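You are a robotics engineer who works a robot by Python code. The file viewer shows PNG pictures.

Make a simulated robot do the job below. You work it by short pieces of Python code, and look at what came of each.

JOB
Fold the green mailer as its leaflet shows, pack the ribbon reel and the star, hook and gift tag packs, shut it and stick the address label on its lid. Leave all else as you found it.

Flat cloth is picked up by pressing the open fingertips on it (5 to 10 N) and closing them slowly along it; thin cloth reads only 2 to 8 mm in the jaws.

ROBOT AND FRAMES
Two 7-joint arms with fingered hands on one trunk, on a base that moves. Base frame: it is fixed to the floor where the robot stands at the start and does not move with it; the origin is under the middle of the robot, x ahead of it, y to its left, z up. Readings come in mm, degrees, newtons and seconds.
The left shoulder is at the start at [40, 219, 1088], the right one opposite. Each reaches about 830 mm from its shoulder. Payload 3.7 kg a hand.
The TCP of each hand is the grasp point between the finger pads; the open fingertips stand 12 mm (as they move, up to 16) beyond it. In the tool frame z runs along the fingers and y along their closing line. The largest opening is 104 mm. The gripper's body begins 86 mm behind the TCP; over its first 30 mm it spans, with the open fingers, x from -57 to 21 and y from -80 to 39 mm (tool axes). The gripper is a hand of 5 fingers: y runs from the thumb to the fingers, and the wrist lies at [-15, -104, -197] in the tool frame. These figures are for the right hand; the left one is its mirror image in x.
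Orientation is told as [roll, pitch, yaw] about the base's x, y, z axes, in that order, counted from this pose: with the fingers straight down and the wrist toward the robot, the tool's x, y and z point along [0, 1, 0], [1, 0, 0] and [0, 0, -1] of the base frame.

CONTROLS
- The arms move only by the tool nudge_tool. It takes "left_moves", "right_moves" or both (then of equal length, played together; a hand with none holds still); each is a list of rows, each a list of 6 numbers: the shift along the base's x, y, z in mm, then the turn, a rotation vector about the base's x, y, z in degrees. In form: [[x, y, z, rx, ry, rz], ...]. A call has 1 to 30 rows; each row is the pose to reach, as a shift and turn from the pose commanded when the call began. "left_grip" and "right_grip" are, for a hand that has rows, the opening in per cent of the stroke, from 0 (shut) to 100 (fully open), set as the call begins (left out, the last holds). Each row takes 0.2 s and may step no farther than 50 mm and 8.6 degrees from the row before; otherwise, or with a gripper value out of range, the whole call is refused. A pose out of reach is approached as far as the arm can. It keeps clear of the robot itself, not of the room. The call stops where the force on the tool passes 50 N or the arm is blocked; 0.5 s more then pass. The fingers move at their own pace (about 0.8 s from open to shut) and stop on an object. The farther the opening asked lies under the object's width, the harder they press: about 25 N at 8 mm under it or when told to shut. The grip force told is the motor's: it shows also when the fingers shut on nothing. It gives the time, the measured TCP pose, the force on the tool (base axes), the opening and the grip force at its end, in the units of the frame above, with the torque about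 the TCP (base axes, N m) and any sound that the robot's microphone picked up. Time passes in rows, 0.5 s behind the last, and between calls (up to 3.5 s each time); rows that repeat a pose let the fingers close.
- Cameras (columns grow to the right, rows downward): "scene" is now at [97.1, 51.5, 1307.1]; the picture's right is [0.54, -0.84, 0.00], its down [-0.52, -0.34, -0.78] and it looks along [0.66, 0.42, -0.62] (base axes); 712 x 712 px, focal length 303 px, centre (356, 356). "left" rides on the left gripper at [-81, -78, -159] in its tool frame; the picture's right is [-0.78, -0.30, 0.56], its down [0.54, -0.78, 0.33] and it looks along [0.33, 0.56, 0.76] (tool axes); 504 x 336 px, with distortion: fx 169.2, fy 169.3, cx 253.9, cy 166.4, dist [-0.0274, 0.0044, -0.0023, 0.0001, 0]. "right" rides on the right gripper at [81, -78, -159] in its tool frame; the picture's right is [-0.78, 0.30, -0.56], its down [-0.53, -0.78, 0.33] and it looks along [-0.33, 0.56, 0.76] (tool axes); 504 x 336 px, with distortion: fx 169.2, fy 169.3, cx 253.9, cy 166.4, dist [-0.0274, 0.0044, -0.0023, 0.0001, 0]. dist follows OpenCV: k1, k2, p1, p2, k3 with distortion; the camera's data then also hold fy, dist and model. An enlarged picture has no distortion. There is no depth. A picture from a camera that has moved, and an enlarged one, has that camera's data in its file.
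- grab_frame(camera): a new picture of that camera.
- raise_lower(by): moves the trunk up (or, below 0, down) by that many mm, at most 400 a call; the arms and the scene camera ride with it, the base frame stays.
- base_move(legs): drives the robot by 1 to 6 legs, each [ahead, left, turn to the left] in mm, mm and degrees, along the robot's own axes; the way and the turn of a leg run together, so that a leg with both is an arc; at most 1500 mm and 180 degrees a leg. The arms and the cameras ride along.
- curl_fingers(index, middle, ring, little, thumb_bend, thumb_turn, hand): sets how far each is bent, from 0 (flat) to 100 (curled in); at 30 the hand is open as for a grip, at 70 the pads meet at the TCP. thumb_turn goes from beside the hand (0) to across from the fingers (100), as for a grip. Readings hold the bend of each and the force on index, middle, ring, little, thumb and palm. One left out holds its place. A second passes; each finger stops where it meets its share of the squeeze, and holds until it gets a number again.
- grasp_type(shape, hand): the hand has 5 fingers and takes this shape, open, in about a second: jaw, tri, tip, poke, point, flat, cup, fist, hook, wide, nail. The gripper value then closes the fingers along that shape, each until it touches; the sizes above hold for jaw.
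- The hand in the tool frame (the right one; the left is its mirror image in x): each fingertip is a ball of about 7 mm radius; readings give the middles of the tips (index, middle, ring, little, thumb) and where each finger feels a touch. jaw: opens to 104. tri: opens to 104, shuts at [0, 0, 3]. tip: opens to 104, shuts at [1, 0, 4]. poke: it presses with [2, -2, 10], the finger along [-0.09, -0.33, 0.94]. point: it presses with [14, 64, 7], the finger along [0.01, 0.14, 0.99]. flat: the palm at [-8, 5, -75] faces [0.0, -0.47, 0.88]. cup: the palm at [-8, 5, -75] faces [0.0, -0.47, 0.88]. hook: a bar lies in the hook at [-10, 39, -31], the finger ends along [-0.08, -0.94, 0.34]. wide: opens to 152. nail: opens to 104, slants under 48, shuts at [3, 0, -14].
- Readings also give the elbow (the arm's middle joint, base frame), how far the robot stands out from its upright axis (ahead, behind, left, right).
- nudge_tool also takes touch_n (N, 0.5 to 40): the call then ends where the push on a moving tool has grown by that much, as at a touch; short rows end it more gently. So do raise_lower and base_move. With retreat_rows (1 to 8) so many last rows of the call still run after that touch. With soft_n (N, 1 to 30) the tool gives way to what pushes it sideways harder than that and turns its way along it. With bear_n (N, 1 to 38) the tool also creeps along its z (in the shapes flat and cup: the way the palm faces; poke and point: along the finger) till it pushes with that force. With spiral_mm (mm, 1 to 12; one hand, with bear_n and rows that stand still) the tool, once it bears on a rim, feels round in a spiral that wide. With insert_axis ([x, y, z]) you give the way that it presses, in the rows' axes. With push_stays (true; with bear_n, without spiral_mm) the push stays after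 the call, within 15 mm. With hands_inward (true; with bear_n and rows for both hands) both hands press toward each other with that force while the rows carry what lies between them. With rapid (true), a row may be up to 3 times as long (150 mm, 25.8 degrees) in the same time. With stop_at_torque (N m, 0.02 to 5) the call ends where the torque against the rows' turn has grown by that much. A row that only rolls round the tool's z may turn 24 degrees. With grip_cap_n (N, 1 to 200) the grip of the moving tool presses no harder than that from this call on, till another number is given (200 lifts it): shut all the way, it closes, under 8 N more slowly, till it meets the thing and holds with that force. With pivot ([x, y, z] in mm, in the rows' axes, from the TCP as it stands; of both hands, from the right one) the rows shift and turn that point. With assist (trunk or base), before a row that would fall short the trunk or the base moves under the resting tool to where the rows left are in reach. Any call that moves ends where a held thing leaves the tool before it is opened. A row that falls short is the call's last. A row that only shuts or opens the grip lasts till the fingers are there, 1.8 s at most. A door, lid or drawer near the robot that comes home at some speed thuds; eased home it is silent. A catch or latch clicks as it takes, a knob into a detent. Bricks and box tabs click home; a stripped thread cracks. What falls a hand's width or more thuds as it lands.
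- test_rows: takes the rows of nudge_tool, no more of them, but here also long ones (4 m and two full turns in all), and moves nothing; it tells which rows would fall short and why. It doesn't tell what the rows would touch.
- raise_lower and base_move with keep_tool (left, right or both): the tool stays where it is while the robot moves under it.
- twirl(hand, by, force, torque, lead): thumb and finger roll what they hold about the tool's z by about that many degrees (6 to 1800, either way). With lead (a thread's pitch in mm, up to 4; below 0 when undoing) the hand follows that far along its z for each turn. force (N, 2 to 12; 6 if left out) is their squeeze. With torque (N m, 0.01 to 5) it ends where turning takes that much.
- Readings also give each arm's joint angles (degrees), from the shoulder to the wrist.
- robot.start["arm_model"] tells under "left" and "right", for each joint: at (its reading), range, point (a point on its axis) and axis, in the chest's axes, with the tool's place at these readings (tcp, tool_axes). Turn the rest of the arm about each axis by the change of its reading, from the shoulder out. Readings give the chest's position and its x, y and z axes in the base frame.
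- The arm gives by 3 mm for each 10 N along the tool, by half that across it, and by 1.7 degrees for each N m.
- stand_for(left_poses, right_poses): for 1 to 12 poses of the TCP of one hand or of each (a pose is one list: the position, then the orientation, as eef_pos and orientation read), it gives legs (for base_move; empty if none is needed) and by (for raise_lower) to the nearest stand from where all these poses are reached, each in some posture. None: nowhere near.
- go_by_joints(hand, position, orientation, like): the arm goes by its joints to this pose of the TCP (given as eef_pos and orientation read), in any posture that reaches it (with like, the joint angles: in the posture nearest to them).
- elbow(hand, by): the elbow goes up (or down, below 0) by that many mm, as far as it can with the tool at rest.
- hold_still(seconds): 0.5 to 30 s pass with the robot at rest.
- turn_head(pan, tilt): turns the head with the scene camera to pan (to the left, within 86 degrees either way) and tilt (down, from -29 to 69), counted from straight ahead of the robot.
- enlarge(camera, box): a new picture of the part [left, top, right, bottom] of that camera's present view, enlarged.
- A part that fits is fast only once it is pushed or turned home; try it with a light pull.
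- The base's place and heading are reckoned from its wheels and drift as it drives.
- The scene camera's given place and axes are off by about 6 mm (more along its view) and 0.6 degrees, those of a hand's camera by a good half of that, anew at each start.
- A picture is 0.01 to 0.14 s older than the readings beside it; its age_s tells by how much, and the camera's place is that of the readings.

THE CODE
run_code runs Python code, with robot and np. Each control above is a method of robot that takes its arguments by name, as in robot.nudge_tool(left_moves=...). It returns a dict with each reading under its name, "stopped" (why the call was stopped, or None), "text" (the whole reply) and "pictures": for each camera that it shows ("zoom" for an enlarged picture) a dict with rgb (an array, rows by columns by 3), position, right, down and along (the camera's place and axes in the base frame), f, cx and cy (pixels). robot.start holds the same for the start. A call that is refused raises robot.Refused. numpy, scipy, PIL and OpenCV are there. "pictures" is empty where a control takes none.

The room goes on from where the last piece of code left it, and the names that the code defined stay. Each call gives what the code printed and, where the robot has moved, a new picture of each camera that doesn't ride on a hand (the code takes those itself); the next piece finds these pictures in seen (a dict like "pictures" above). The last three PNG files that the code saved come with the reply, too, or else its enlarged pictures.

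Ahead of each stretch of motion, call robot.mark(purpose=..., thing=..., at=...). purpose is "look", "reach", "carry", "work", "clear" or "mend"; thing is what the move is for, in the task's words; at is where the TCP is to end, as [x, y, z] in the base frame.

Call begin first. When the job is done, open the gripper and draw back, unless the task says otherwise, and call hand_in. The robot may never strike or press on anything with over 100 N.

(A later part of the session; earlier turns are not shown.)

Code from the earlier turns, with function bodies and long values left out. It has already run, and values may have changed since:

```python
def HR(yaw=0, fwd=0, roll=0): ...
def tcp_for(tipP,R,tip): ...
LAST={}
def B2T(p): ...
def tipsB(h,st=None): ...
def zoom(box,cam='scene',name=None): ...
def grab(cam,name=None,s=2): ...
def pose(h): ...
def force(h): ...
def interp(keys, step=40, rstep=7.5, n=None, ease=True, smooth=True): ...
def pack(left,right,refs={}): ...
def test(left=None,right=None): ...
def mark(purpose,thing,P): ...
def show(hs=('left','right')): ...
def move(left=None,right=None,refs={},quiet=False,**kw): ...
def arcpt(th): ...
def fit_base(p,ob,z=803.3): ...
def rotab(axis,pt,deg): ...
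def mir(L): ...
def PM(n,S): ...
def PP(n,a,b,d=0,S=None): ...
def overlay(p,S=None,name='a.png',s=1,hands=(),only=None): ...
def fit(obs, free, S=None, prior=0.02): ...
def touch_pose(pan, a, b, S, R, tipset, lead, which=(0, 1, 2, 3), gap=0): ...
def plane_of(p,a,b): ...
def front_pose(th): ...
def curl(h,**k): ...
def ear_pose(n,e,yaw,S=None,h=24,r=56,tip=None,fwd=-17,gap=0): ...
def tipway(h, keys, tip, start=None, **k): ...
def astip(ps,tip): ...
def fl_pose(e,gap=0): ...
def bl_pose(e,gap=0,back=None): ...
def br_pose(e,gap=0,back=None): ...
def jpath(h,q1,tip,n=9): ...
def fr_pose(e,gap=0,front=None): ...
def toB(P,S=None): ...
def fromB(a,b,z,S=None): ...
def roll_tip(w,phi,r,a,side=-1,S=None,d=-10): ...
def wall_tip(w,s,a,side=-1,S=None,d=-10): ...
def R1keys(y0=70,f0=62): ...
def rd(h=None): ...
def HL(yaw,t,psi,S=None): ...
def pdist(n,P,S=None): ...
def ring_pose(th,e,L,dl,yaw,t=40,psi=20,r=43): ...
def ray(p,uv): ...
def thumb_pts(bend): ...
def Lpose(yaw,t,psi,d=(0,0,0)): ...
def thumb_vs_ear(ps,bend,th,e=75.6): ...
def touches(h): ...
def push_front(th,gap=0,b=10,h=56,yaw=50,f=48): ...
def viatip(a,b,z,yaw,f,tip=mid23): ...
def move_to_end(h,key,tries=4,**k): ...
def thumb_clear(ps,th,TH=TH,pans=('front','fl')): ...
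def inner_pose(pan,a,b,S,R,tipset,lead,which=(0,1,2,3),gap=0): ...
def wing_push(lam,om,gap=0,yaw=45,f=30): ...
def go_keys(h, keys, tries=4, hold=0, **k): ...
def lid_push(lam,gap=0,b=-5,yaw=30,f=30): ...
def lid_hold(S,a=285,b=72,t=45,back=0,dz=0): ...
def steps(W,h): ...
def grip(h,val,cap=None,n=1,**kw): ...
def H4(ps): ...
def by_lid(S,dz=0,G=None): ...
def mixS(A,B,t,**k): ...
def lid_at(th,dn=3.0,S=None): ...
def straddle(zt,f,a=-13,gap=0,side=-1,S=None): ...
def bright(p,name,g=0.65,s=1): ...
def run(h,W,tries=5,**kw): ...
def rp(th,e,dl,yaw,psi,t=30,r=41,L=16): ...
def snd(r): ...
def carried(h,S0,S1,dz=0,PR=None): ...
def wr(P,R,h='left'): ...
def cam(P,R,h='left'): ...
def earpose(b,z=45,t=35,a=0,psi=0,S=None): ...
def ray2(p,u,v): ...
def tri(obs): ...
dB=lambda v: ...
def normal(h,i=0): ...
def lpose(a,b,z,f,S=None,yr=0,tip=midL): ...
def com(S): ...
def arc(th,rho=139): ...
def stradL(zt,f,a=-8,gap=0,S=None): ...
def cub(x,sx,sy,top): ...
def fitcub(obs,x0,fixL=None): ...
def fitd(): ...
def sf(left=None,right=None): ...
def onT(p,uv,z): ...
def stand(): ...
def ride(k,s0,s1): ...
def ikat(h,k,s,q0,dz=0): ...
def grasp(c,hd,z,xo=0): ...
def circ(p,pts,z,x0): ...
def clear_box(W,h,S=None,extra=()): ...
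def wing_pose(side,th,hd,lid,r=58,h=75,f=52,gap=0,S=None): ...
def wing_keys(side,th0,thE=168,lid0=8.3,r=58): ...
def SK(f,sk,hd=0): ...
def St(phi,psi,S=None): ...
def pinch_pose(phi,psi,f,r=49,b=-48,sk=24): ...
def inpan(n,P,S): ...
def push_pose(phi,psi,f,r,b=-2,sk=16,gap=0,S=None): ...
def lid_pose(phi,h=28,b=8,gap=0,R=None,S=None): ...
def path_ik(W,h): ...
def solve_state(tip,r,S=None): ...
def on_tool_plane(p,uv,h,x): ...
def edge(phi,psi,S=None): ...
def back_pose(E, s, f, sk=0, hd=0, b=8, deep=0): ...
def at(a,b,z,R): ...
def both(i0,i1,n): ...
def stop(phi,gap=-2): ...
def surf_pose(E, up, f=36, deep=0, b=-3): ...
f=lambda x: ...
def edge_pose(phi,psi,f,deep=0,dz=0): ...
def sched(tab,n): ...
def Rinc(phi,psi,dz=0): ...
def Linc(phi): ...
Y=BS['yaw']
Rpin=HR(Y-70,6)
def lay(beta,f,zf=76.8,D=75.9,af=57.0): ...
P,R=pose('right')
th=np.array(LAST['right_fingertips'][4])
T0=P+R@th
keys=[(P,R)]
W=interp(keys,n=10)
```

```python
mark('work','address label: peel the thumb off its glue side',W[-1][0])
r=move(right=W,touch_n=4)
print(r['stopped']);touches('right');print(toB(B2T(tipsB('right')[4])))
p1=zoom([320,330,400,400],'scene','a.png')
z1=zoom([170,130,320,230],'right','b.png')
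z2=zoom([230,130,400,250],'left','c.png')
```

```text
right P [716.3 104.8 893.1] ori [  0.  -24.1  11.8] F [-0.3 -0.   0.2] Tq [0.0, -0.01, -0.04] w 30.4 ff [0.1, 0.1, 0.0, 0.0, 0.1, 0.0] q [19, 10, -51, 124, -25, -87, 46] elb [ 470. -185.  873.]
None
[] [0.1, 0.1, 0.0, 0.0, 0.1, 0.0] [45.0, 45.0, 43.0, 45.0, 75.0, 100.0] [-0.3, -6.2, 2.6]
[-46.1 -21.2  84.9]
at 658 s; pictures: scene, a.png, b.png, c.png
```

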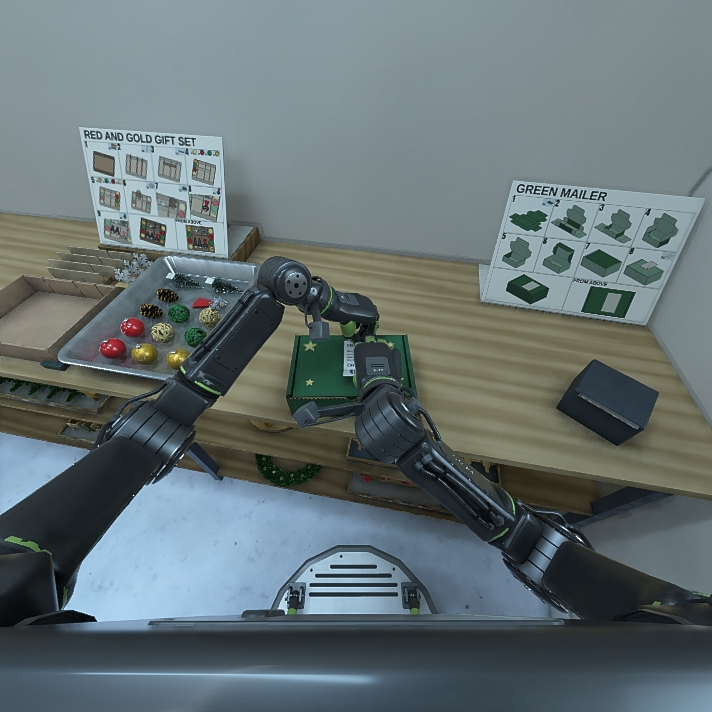

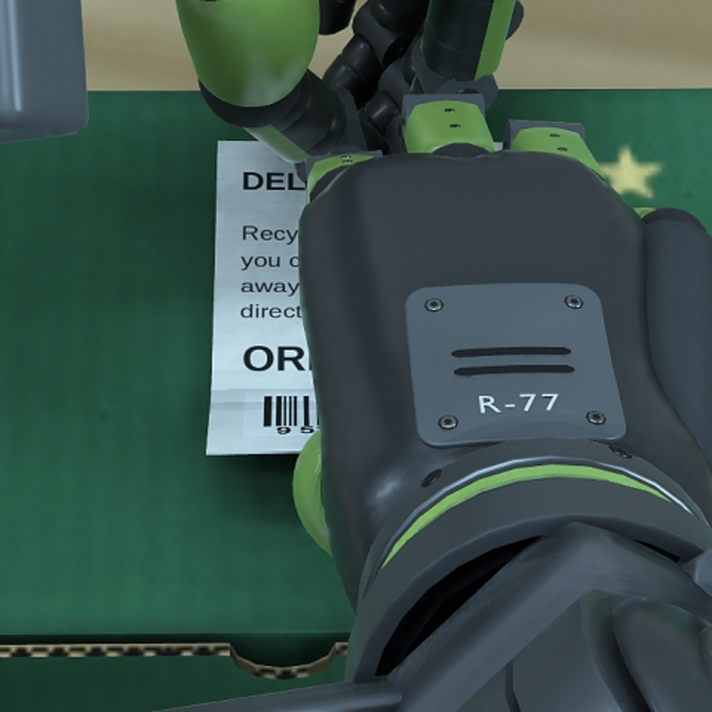

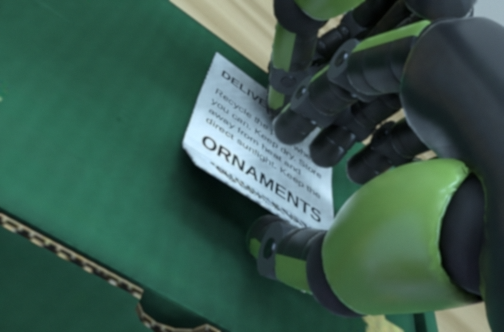

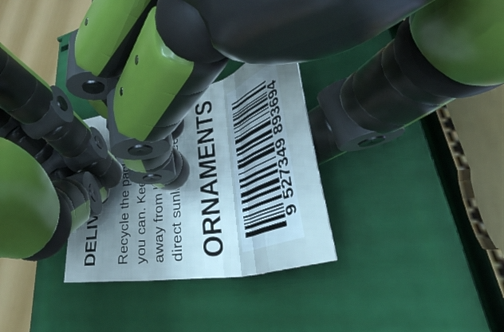

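```python
P,R=pose('right')
W=interp([(P,R),(P+dB([-20,0,0]),R)],n=7)
mark('clear','address label: draw the thumb out from under it',W[-1][0])
r=move(right=W,touch_n=2.5)
print(r['stopped']);touches('right');print(toB(B2T(tipsB('right')[4])))
p1=zoom([320,330,400,400],'scene','a.png')
z1=zoom([170,130,320,230],'right','b.png')
z2=zoom([230,130,400,250],'left','c.png')
```

```text
right P [698.4 101.8 894.5] ori [  0.1 -24.1  11.8] F [-0.2  0.3  0.3] Tq [0.01, -0.04, -0.03] w 30.4 ff [0.0, 0.0, 0.1, 0.0, 0.1, 0.0] q [17, 10, -53, 128, -27, -89, 46] elb [ 459. -182.  870.]
None
[] [0.0, 0.0, 0.1, 0.0, 0.1, 0.0] [45.0, 45.0, 45.0, 45.0, 75.0, 100.0] [-0.3, -6.2, 2.6]
[-64.3 -20.9  86.3]
at 659 s; pictures: scene, a.png, b.png, c.png
```

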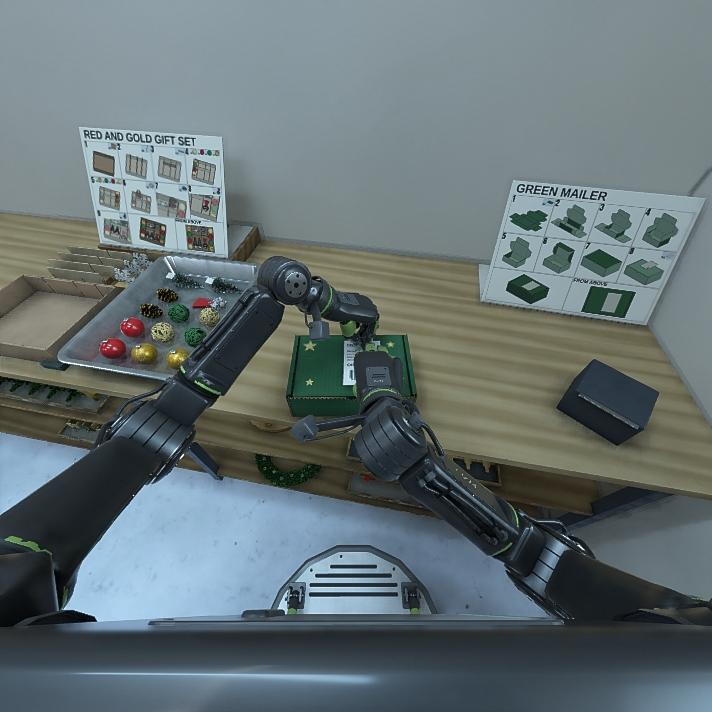

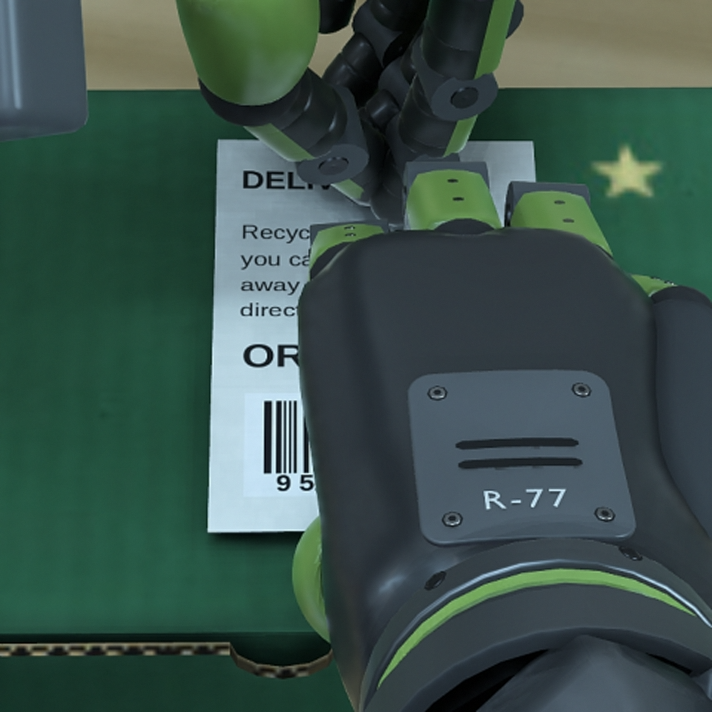

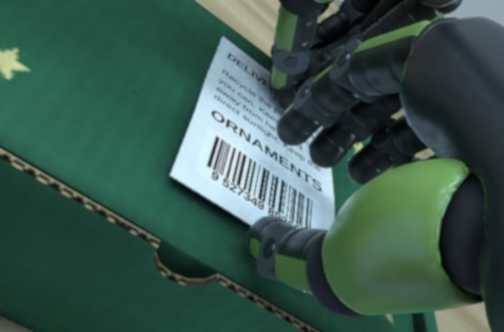

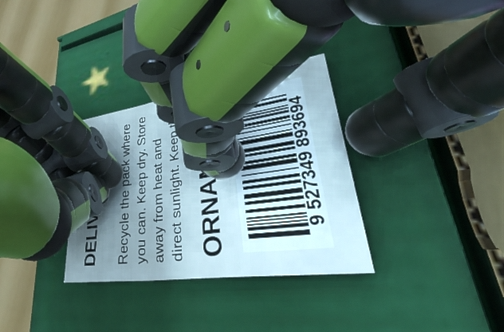

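```python
P,R=pose('right')
Rrub=HR(Y+1,26);CR=np.array([-2,2.3,3.85])
def rub(a,b,z): return (tcp_for(fromB(a,b,z),Rrub,CR),Rrub)
W=interp([(P,R),(P+dB([4,0,9]),Rrub),rub(-40,-21,99),rub(-27,-21,90)],n=8)
test(right=W)
mark('reach','address label',rub(-27,-21,82)[0])
r=move(right=W,right_grip=0,grip_cap_n=200)
print(r['stopped']);touches('right');print(LAST['right_fingertips']);print([toB(B2T(t)).round(1) for t in tipsB('right')])
z1=zoom([170,100,340,230],'right','b.png')
z2=zoom([230,130,400,250],'left','c.png')
```

```text
TEST: every row is in reach
right fingertips at the last pose, as now bent (base frame): [[548.0, 541.0, 908.0], [561.0, 530.0, 909.0], [573.0, 518.0, 912.0], [580.0, 505.0, 924.0], [524.0, 507.0, 889.0]]
right P [726.  107.5 893.8] ori [  0.1 -26.1  11.8] F [-0.9 -0.9  0. ] Tq [-0.0, -0.02, 0.02] w 2.1 ff [0.1, 0.0, 0.1, 0.0, 0.0, 0.0] q [19, 10, -51, 123, -26, -85, 46] elb [ 473. -185.  872.]
None
[] [0.1, 0.0, 0.1, 0.0, 0.0, 0.0] [67.0, 67.0, 69.0, 65.0, 73.0, 100.0] [-0.3, -6.2, 2.6]
[[6.0, 11.0, 4.2], [-11.2, 9.5, 2.9], [-27.8, 8.8, 1.1], [-43.4, 16.6, -11.5], [-0.3, -6.2, 2.6]]
[array([-19.9, -13.8,  91.6]), array([-21.5, -31.1,  92.1]), array([-22.7, -47.7,  93.3]), array([-20.9, -63.3, 108.1]), array([-36. , -20.4,  85.4])]
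at 661 s; pictures: scene, b.png, c.png
```

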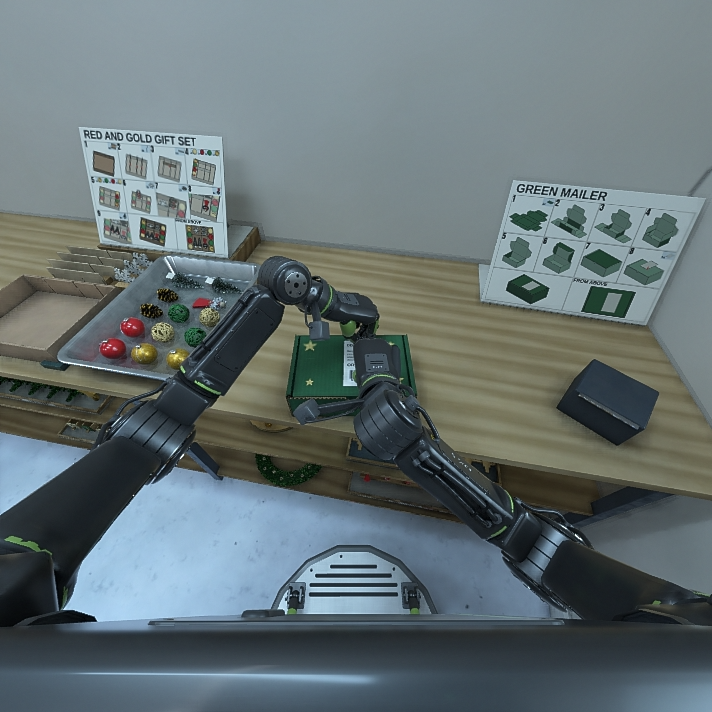

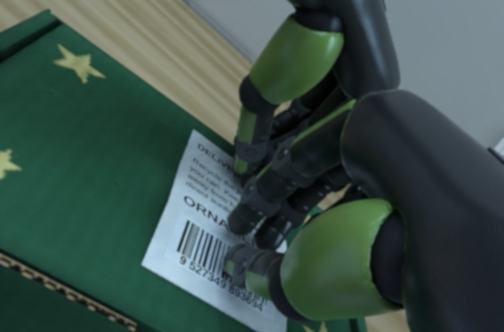

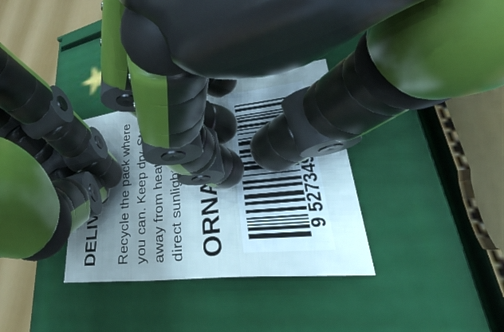

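```python
r=robot.test_rows(right_moves=[[0,0,0,0,0,0]])
print(r['text'][:1500])
print([k for k in r.keys()])
r=robot.grab_frame(camera='left');print(r['text'][:2500])
```

```text
every row is in reach
right fingertips at the last pose, as now bent (base frame): [[531.0, 523.0, 896.0], [543.0, 511.0, 896.0], [553.0, 497.0, 898.0], [565.0, 488.0, 912.0], [524.0, 507.0, 889.0]]
['stopped', 'text', 'every row is in reach', 'right fingertips at the last pose, as now bent (base frame)', 'pictures']
taken
at 661 s; pictures: scene
```

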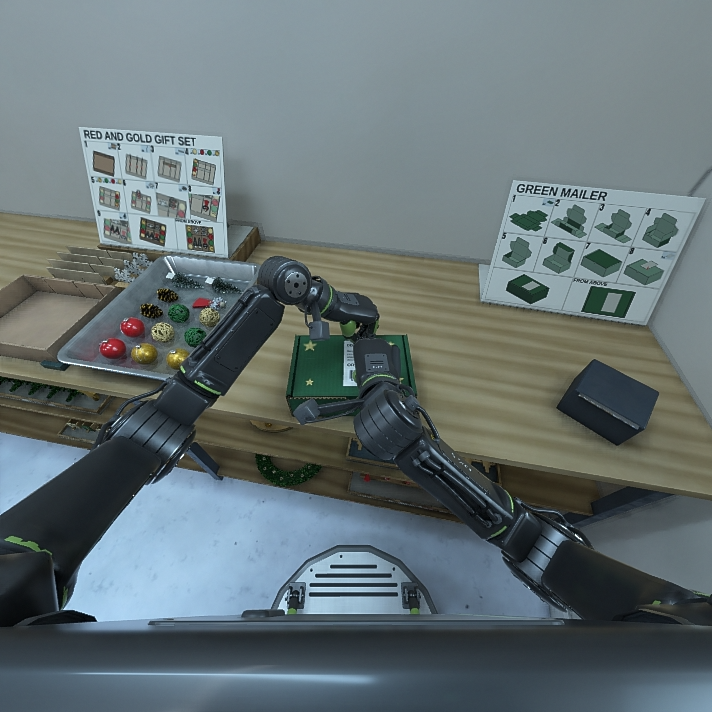

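```python
P,R=pose('right');th=np.array(LAST['right_fingertips'][4]);T0=P+R@th
Rrub=HR(Y+1,4,4.5)
keys=[(P+dB([0,0,-3]),R)]
for s in (1/3,2/3,1):
    Rk=HR(Y+1,26-22*s,4.5*s);keys.append((tcp_for(T0+dB([-14*s,6*s,-3]),Rk,th),Rk))
W=[keys[0]]*2+interp(keys,n=7)+[keys[-1]]
t=robot.test_rows(**pack(None,W));print(t['text'])
print(toB(W[-1][0]))
```

```text
every row is in reach
right fingertips at the last pose, as now bent (base frame): [[517.0, 517.0, 887.0], [530.0, 506.0, 886.0], [541.0, 493.0, 887.0], [557.0, 486.0, 899.0], [510.0, 501.0, 886.0]]
[-44.  -14.3  85.5]
at 661 s; pictures: scene
```

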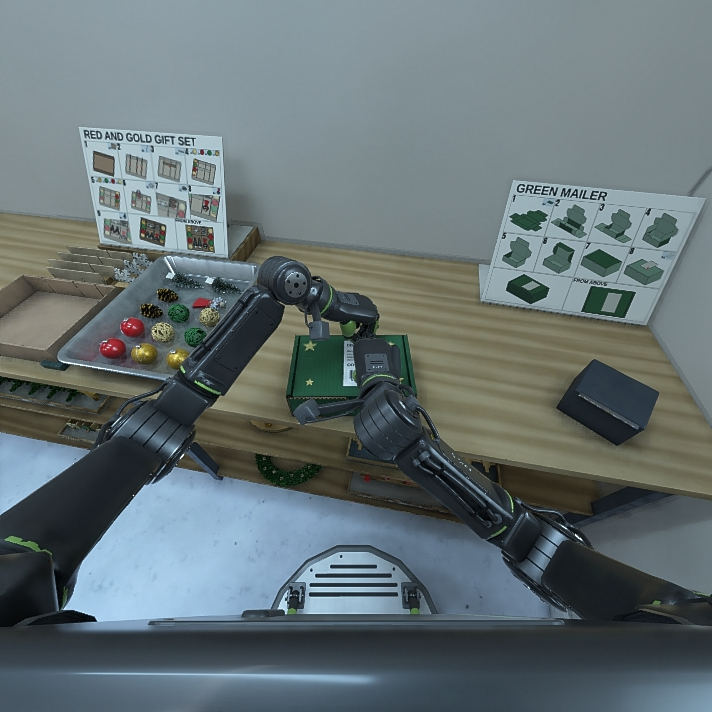

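```python
keys=[(P+dB([0,0,-3]),R)]
for s in (1/3,2/3,1):
    Rk=HR(Y+1,26-22*s,4.5*s);keys.append((tcp_for(T0+dB([-16*s,6*s,-3]),Rk,th),Rk))
W=[keys[0]]*2+interp(keys,n=7)+[keys[-1]]
mark('work','address label: smooth its front part down',W[-1][0])
r=move(right=W,bear_n=9,push_stays=True)
print(r['stopped']);touches('right');print(LAST['right_fingertips']);print([toB(B2T(t)).round(1) for t in tipsB('right')]);show(['left'])
p1=zoom([320,330,400,400],'scene','a.png')
z1=zoom([150,90,340,230],'right','b.png')
z2=zoom([230,130,400,250],'left','c.png')
```

```text
right P [716.4 111.8 887. ] ori [ 4.2 -4.7 11.3] F [ 3.8 -0.3 11.1] Tq [-0.14, -0.08, 0.04] w 0.0 ff [0.1, 26.6, 0.1, 0.0, 0.0, 0.0] q [24, 2, -40, 118, -6, -101, 39] elb [ 494. -138.  888.]
None
['right_touch: [-, [-9.8, 5.2, 4.2], -, -, -]'] [0.1, 26.6, 0.1, 0.0, 0.0, 0.0] [71.0, 71.0, 71.0, 71.0, 71.0, 100.0] [-1.9, 8.9, -1.8]
[[7.4, 2.6, 2.4], [-12.5, 4.3, 3.4], [-28.1, 4.5, 0.7], [-42.7, 5.8, -12.8], [-1.9, 8.9, -1.8]]
[array([-37.5,  -6.5,  82.1]), array([-35.4, -26.2,  79.8]), array([-35.2, -42. ,  81.3]), array([-34.8, -57.5,  93.8]), array([-31.4, -16. ,  86.1])]
left P [794.8 120.5 891.5] ori [  0.3  -7.  -59. ] F [-1.7  0.1 19.6] Tq [-0.1, 0.06, 0.0] w 0.3 ff [0.0, 0.0, 0.0, 0.0, 0.1, 0.0] q [47, 13, -39, 86, 59, -75, -26] elb [505. 369. 965.]
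at 664 s; pictures: scene, a.png, b.png, c.png
```

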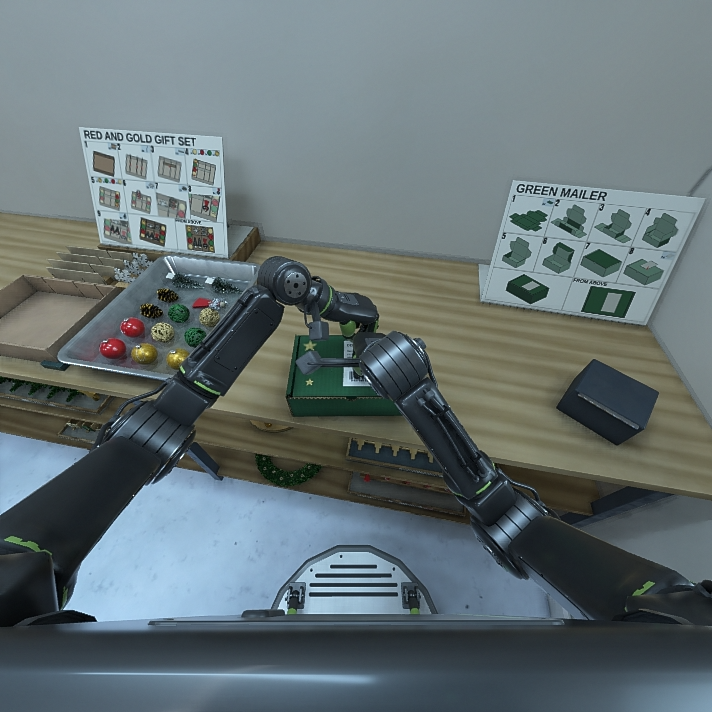

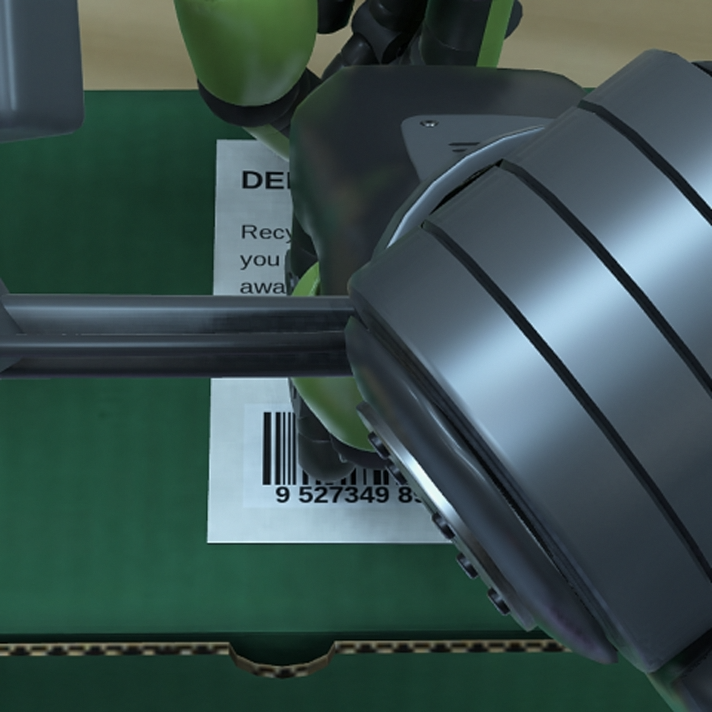

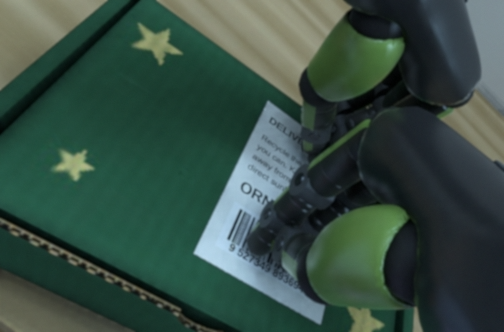

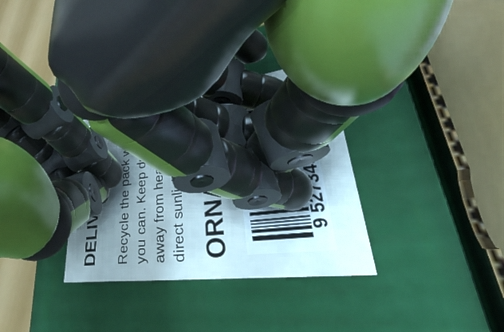

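```python
Pl,Rl=pose('left');Pr,Rr=pose('right')
refs={'left':(Pl+Rl[:,2]*0.63*17.5,Rl),'right':(Pr+Rr[:,2]*0.63*9.5,Rr)}
Rrub=HR(Y+1,4,5)
WL=interp([(Pl,Rl),(Pl+dB([0,6,14]),Rpin),at(30,50,108,Rpin),at(25,96,101,Rpin),at(25,100,92,Rpin)],n=10)
WL=WL+[WL[-1]]*2
WR=interp([(Pr,Rr),(Pr+dB([0,-1,16]),Rrub)],n=4)
WR=WR+interp([WR[-1],at(-5,-22,106,Rrub),at(34,-24,101,Rrub),at(39,-24,93,Rrub)],n=8)
for l,r_ in zip(WL,WR): print(toB(l[0]).round(),toB(r_[0]).round())
t=robot.test_rows(**pack(WL,WR));print(t['text'])
```

```text
[ 39. -19.  94.] [-40. -14.  87.]
[ 38. -12. 103.] [-40. -15.  92.]
[ 37.   1. 105.] [-40. -15.  97.]
[ 34.  19. 107.] [-40. -15. 100.]
[ 32.  38. 108.] [-36. -16. 101.]
[ 29.  55. 108.] [-24. -18. 104.]
[ 27.  74. 107.] [-12. -21. 106.]
[ 25.  90. 103.] [  1. -23. 106.]
[25. 98. 97.] [ 16. -24. 105.]
[ 25. 100.  92.] [ 28. -24. 103.]
[ 25. 100.  92.] [ 37. -24.  98.]
[ 25. 100.  92.] [ 39. -24.  93.]
every row is in reach
left fingertips at the last pose, as now bent (base frame): [[479.0, 628.0, 884.0], [485.0, 644.0, 885.0], [493.0, 658.0, 888.0], [500.0, 672.0, 900.0], [480.0, 636.0, 887.0]]
right fingertips at the last pose, as now bent (base frame): [[575.0, 564.0, 893.0], [589.0, 552.0, 891.0], [601.0, 541.0, 892.0], [614.0, 531.0, 903.0], [585.0, 562.0, 897.0]]
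at 664 s; pictures: scene
```

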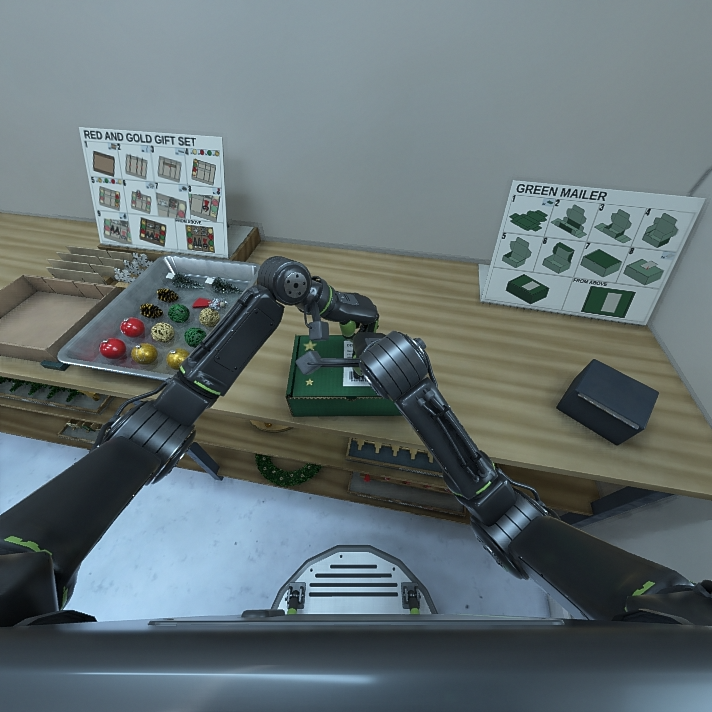

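```python
WR=interp([(Pr,Rr),(Pr+dB([0,-2,17]),Rrub)],n=5)
WR=WR+interp([WR[-1],at(-5,-23,106,Rrub),at(34,-24,101,Rrub),at(39,-24,92,Rrub)],n=8)
mark('reach','address label: its far end, the lid held beside it',WR[-1][0])
r=move(left=WL,right=WR,refs=refs,right_grip=8)
print(r['stopped'],LAST['right_fingertips']);print([toB(B2T(t)).round(1) for t in tipsB('right')]);print([toB(B2T(t)).round(1) for t in tipsB('left')])
p1=zoom([270,310,440,430],'scene','a.png')
z1=grab('right','b.png')
z2=grab('left','c.png')
```

```text
left P [759.1 237.5 893.3] ori [ -0.7  -5.4 -59. ] F [-0.3 -1.3  0.3] Tq [-0.02, 0.02, 0.0] w 0.3 ff [0.0, 0.1, 0.0, 0.0, 0.0, 0.0] q [42, 28, -31, 94, 70, -81, -32] elb [457. 445. 966.]
right P [793.6 116.1 894.7] ori [ 5.2 -3.1 11.3] F [-0.2  0.  -0.1] Tq [0.02, 0.02, -0.02] w 9.0 ff [0.0, 0.1, 0.1, 0.1, 0.0, 0.0] q [42, 11, -45, 104, 13, -93, 49] elb [ 574. -173.  941.]
None [[7.0, 10.6, 4.2], [-10.5, 9.5, 3.5], [-27.5, 10.7, -0.3], [-43.7, 13.0, -12.2], [-0.3, -11.9, 3.0]]
[array([ 47.2, -16.8,  88.4]), array([ 46.3, -34.3,  87.5]), array([ 47.6, -51.6,  89.8]), array([ 49.5, -68.8, 100.3]), array([ 24.8, -24.4,  87.7])]
[array([20.2, 96.2, 86.3]), array([ 37.2, 102.3,  86.4]), array([ 51.7, 107.1,  90.1]), array([ 66.4, 111.9, 101.7]), array([ 27.5, 102.2,  88.6])]
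at 667 s; pictures: scene, a.png, b.png, c.png
```

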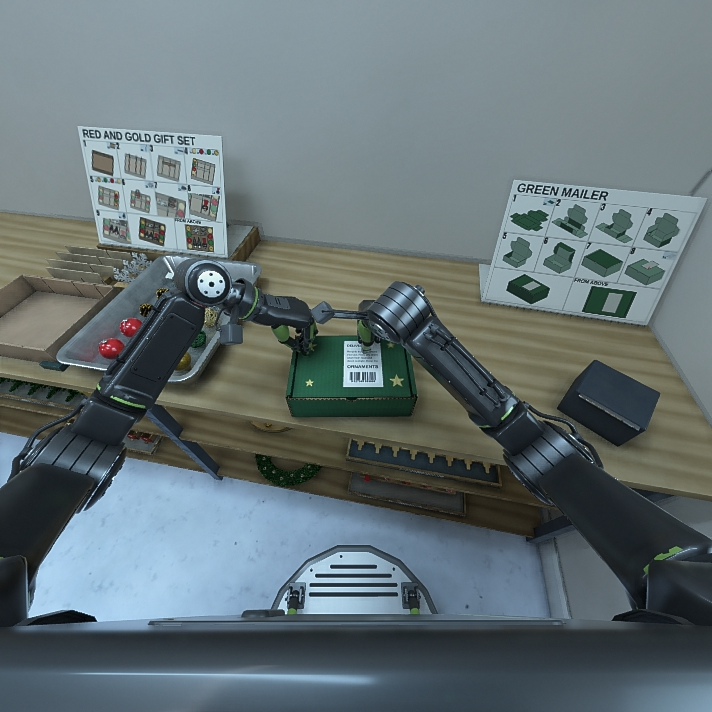

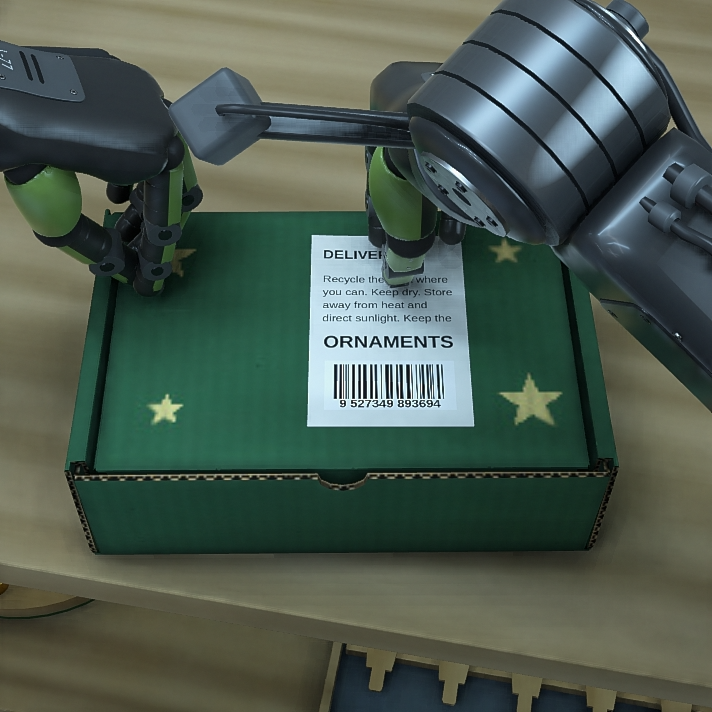

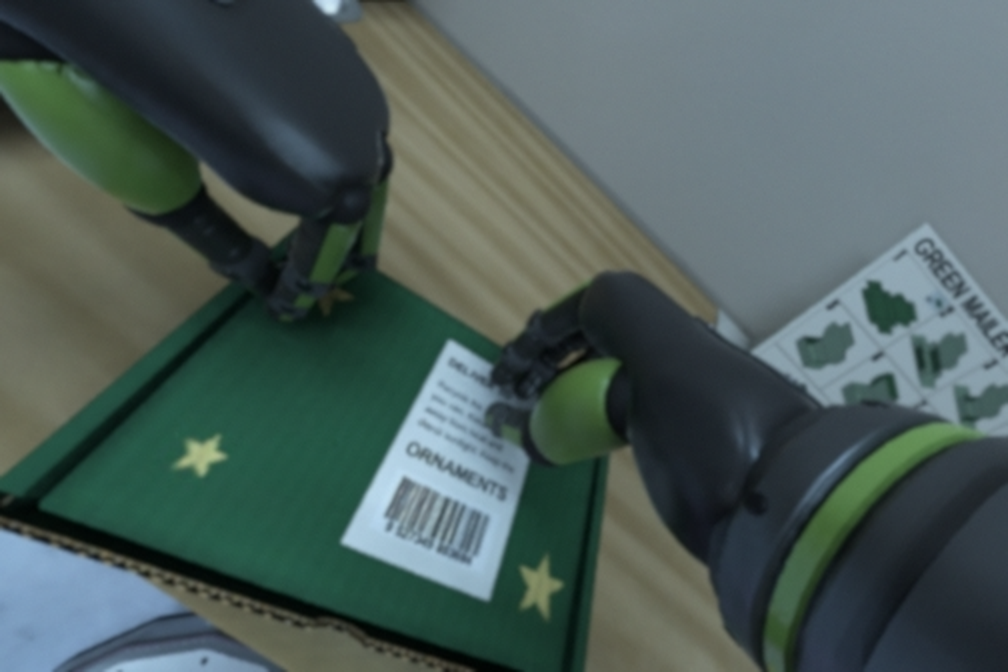

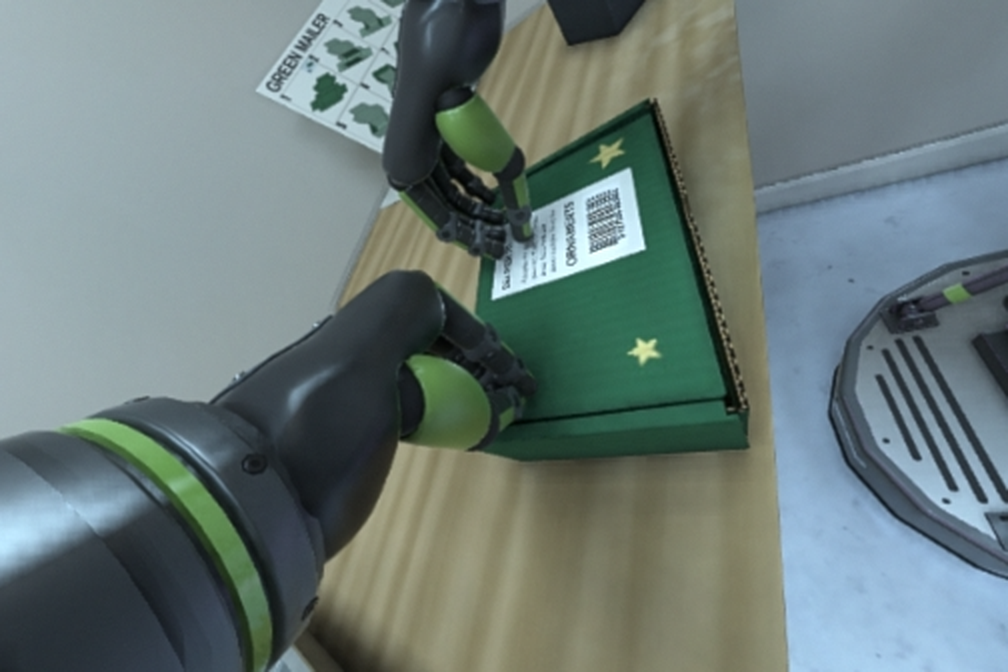

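```python
Pl,Rl=pose('left')
mark('work','green mailer: hold it while the label is smoothed',Pl+[0,0,-4])
r=move(left=[(Pl+[0,0,-3],Rl)]+[(Pl+[0,0,-6],Rl)]*3,bear_n=18,push_stays=True)
print(toB(pose('left')[0]))
Rrub=HR(Y+1,4,7)
def lane(b,a0=41,a1=-58): 
    z=lambda a: 85.5+(a-40)*0.0164
    return [at(a0,b,z(a0),Rrub)]*2+interp([at(a0,b,z(a0),Rrub),at(a1,b,z(a1),Rrub)],n=11)
W=lane(-24)
t=robot.test_rows(**pack(None,W));print(t['text'])
if 'every row' in t['text'] and force('left')[2]>13:
    mark('work','address label: smooth its right half',W[-1][0])
    r=move(right=W,bear_n=9)
    print(r['stopped']);touches('right');print(LAST['right_fingertips']);print([toB(B2T(t)).round(1) for t in tipsB('right')]);show(['left'])
p1=zoom([270,310,440,430],'scene','a.png')
z2=zoom([220,60,380,200],'left','c.png')
```

```text
left P [760.4 236.2 889.8] ori [  0.   -5.8 -59.1] F [-2.2  0.9 19.4] Tq [-0.08, 0.01, 0.01] w 0.3 ff [0.0, 0.0, 0.0, 0.0, 0.1, 0.0] q [41, 28, -31, 94, 69, -80, -33] elb [455. 439. 962.]
[26.4 99.9 86.5]
every row is in reach
right fingertips at the last pose, as now bent (base frame): [[516.0, 501.0, 885.0], [529.0, 489.0, 883.0], [542.0, 477.0, 885.0], [555.0, 467.0, 895.0], [505.0, 479.0, 884.0]]
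right P [701.7  97.1 888.9] ori [ 7.  -4.6 11.7] F [1.8 0.6 8.1] Tq [-0.1, -0.1, 0.02] w 10.2 ff [0.1, 8.3, 0.0, 0.0, 0.1, 0.1] q [31, 15, -48, 123, 7, -100, 54] elb [ 533. -201.  907.]
None
['right_touch: [-, [-14.6, 8.3, 10.1], -, -, -]'] [0.1, 8.3, 0.0, 0.0, 0.1, 0.1] [67.0, 68.0, 67.0, 67.0, 66.0, 100.0] [-0.5, -11.6, 1.5]
[[6.4, 11.1, 3.9], [-11.4, 12.2, 3.3], [-27.5, 10.7, -0.3], [-43.7, 13.0, -12.2], [-0.5, -11.6, 1.5]]
[array([-46.2, -18.7,  83.4]), array([-44.7, -36.4,  81.9]), array([-46. , -52.9,  83.4]), array([-44.3, -70.4,  93.4]), array([-68.8, -26.2,  83.1])]
left P [760.5 236.3 889.8] ori [  0.1  -5.8 -59.1] F [-2.3  0.4 18. ] Tq [-0.08, 0.04, 0.01] w 0.3 ff [0.1, 0.1, 0.0, 0.0, 0.0, 0.1] q [41, 28, -31, 94, 69, -79, -33] elb [455. 439. 962.]
at 671 s; pictures: scene, a.png, c.png
```

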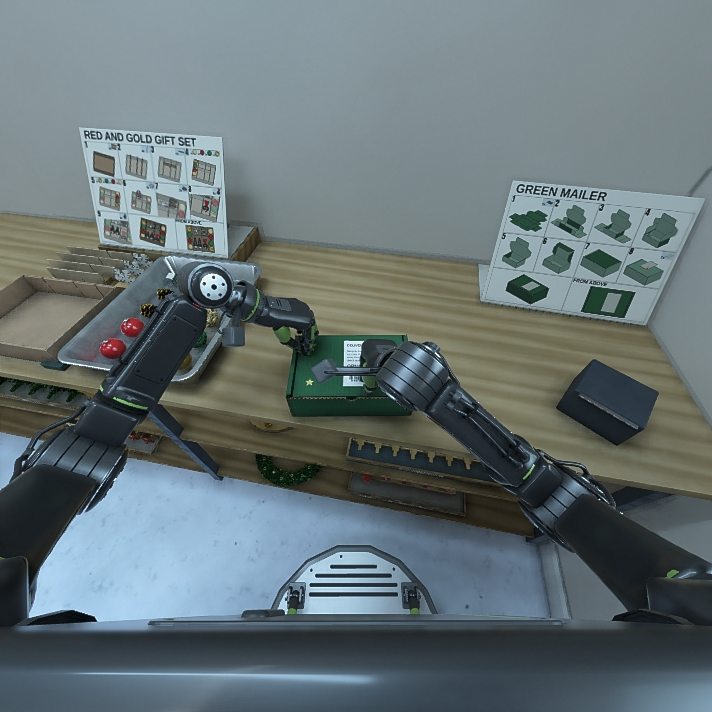

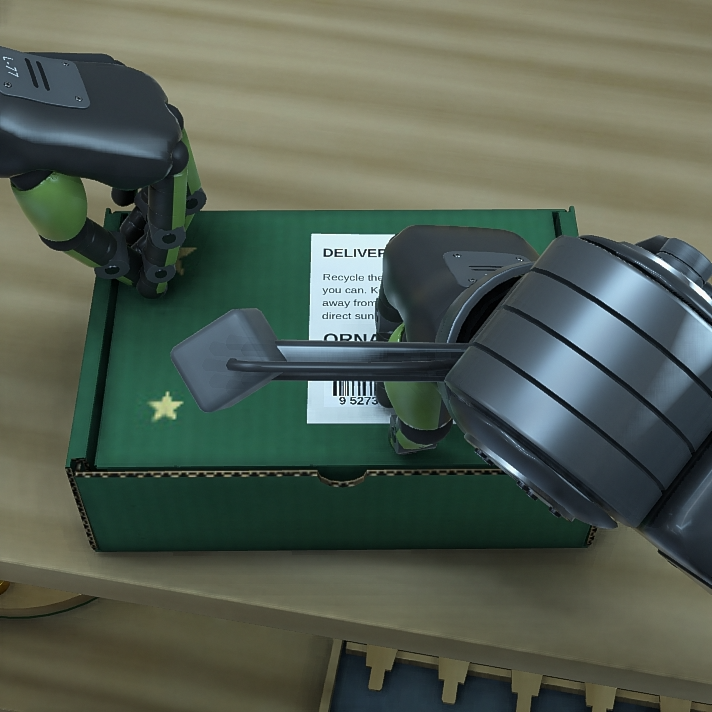

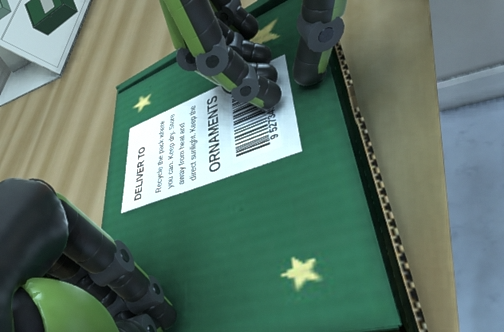

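```python
Pr,Rr=pose('right')
Rrub=HR(Y+1,4,2.2);CM=np.array([-2.3,11.3,3.7])   # between index and middle tips
z0=toB(Pr+Rr@np.array(LAST['right_fingertips'][1]))[2]
def rb(a,b): return (tcp_for(fromB(a,b,z0+(a+45)*0.0164),Rrub,CM),Rrub)
W=interp([(Pr,Rr),rb(-48,-41)],n=2,ease=False)
W+=interp([rb(-48,-41),rb(44,-42)],n=9,ease=False)
W+=[rb(49,-38),rb(49,-27),rb(49,-15),rb(49,-4),rb(44,0)]
W+=interp([rb(44,0),rb(-45,0)],n=9,ease=False)+[rb(-50,0)]
print(len(W))
t=robot.test_rows(**pack(None,W));print(t['text'])
if 'every row' in t['text']:
    mark('work','address label: smooth its edges and left half',W[-1][0])
    r=move(right=W,refs={'right':(Pr,Rr)},bear_n=11)
    print(r['stopped']);touches('right');print(LAST['right_fingertips']);print([toB(B2T(t)).round(1) for t in tipsB('right')]);show(['left'])
p1=zoom([270,310,440,430],'scene','a.png')
z2=zoom([220,60,380,200],'left','c.png')
```

```text
26
every row is in reach
right fingertips at the last pose, as now bent (base frame): [[494.0, 517.0, 881.0], [507.0, 505.0, 881.0], [519.0, 493.0, 884.0], [531.0, 484.0, 895.0], [483.0, 496.0, 881.0]]
right P [693.2 125.4 887.2] ori [ 2.4 -4.1 11.4] F [ 5.6  0.6 10.7] Tq [-0.01, 0.06, -0.01] w 9.4 ff [0.1, 1.7, 0.1, 0.1, 9.4, 0.1] q [33, 8, -52, 119, 1, -105, 53] elb [ 537. -157.  910.]
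None
['right_touch: [-, [-14.6, 8.5, 11.4], -, -, [2.6, -13.6, 12.8]]'] [0.1, 1.7, 0.1, 0.1, 9.4, 0.1] [67.0, 67.0, 67.0, 67.0, 66.0, 100.0] [0.4, -10.5, 2.2]
[[6.4, 11.1, 3.9], [-11.2, 10.8, 4.0], [-27.5, 10.7, -0.3], [-43.7, 13.0, -12.2], [0.4, -10.5, 2.2]]
[array([-49.1,  10.4,  81.1]), array([-49.2,  -7.2,  80.2]), array([-49.4, -23.7,  83.8]), array([-47.7, -40.3,  95.2]), array([-70.7,   4.1,  81. ])]
left P [760.2 236.2 889.8] ori [  0.1  -5.8 -59.1] F [-1.6  1.5 18.3] Tq [-0.12, 0.0, -0.01] w 0.3 ff [0.0, 0.0, 0.0, 0.0, 0.0, 0.0] q [41, 28, -31, 94, 69, -79, -33] elb [455. 439. 962.]
at 677 s; pictures: scene, a.png, c.png
```

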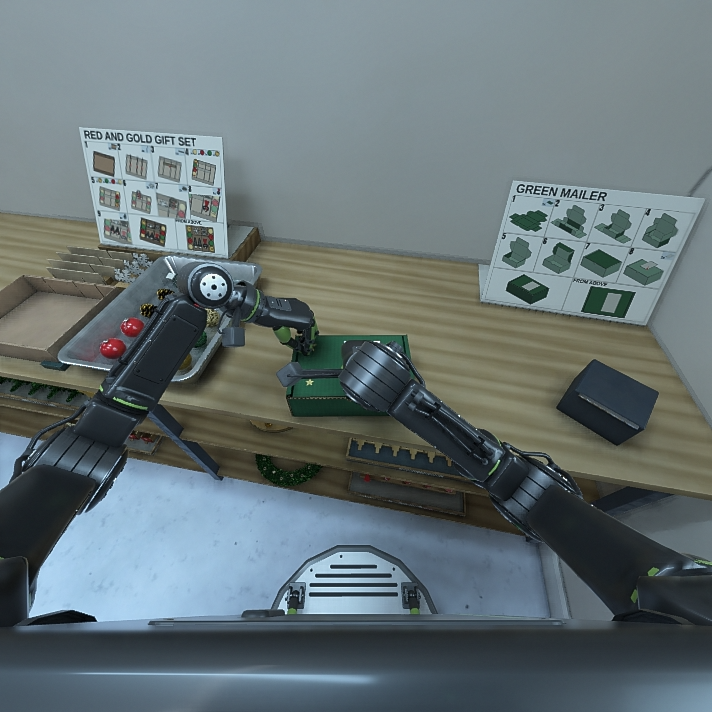

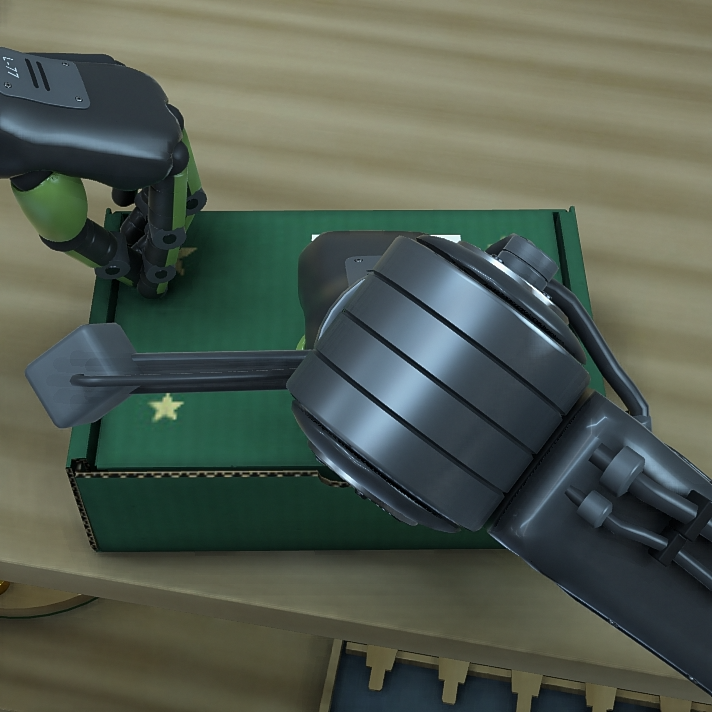

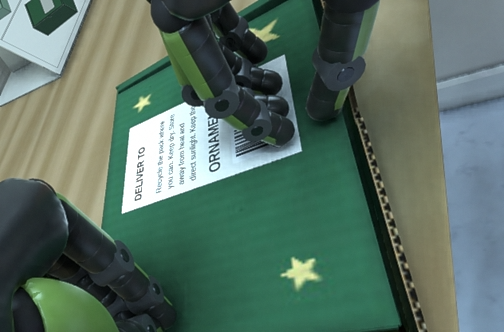

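```python
z1=zoom([240,100,324,156],'left','a.png')
z2=zoom([160,110,300,230],'right','b.png')
z3=zoom([335,330,395,360],'scene','c.png')
```

```text
at 677 s; pictures: a.png, b.png, c.png
```

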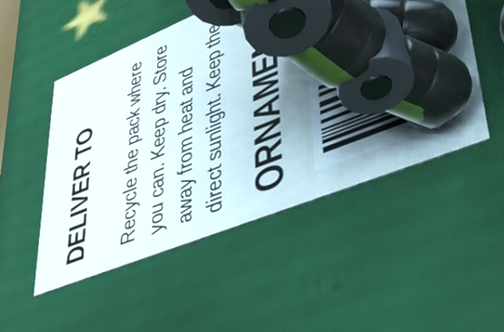

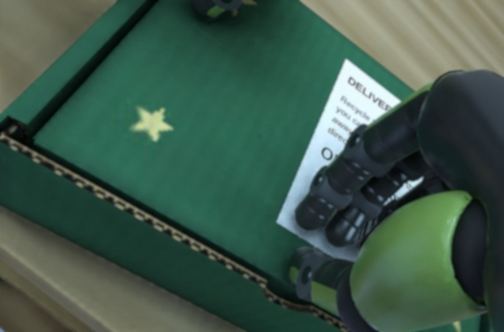

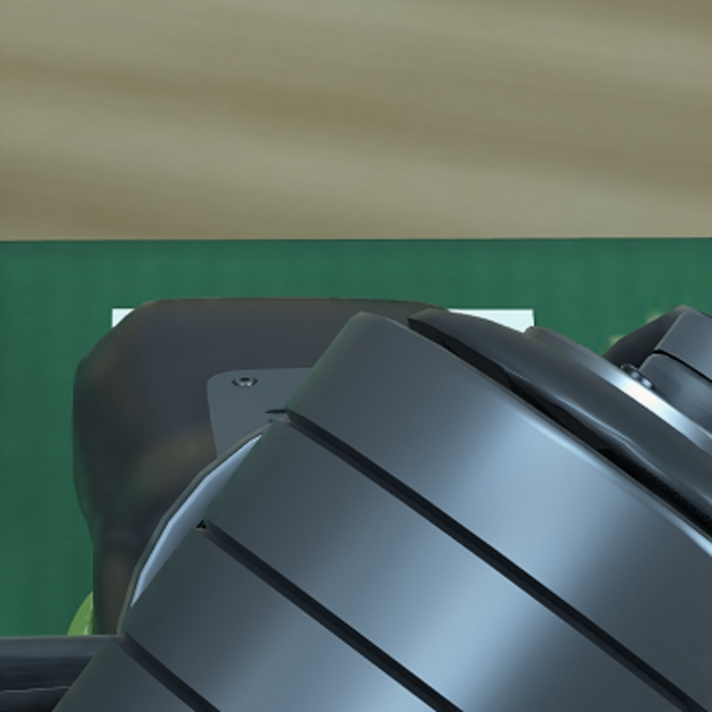

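```python
Pl,Rl=pose('left');Pr,Rr=pose('right')
refs={'left':(Pl+Rl[:,2]*0.63*18,Rl),'right':(Pr+Rr[:,2]*0.63*10.5,Rr)}
L1=(Pl+dB([-2,4,32]),Rl);R1=(Pr+dB([0,-4,32]),HR(Y+1,9,0))
WL=interp([(Pl,Rl),L1],n=4);WR=interp([(Pr,Rr),R1],n=4)
L2=at(-70,200,175,HR(Y-50,18));R2=at(-70,-200,175,HR(Y+35,22))
WL2=interp([L1,at(-10,140,155,HR(Y-62,11)),L2],n=8);WR2=interp([R1,at(-62,-80,160,HR(Y+14,16)),R2],n=8)
t=robot.test_rows(**pack(WL+WL2,WR+WR2,refs));print(t['text'])
if 'every row' in t['text']:
    mark('clear','green mailer',R2[0])
    r=move(left=WL,right=WR,refs=refs,quiet=True)
    print(r['stopped'],toB(pose('left')[0]),toB(pose('right')[0]))
    if not r['stopped'] and toB(pose('left')[0])[2]>105 and toB(pose('right')[0])[2]>105:
        r=move(left=WL2,right=WR2,left_grip=100,right_grip=100)
p1=zoom([270,310,440,430],'scene','a.png')
z1=grab('right','b.png')
z2=grab('left','c.png')
```

```text
every row is in reach
left fingertips at the last pose, as now bent (base frame): [[343.0, 628.0, 975.0], [343.0, 645.0, 976.0], [345.0, 661.0, 979.0], [345.0, 677.0, 991.0], [340.0, 636.0, 977.0]]
right fingertips at the last pose, as now bent (base frame): [[627.0, 369.0, 979.0], [644.0, 366.0, 979.0], [661.0, 362.0, 983.0], [675.0, 358.0, 995.0], [630.0, 347.0, 973.0]]
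None [ 24.  107.  117.4] [-61.1  -1.4 116.8]
left P [646.6 314.1 977.1] ori [  0.2 -18.3 -39.5] F [-0.6 -0.1  0.5] Tq [0.01, -0.02, 0.01] w 98.6 ff [0.0, 0.0, 0.1, 0.1, 0.1, 0.0] q [13, 49, 1, 130, 76, -72, -11] elb [306. 519. 969.]
right P [721.6 -77.6 977.2] ori [ -0.3 -22.2  46.1] F [ 0.2 -0.   0.2] Tq [-0.0, 0.01, 0.02] w 103.0 ff [0.0, 0.1, 0.0, 0.0, 0.1, 0.0] q [10, 63, -9, 136, 60, -52, 13] elb [ 444. -435. 1028.]
at 680 s; pictures: scene, a.png, b.png, c.png
```

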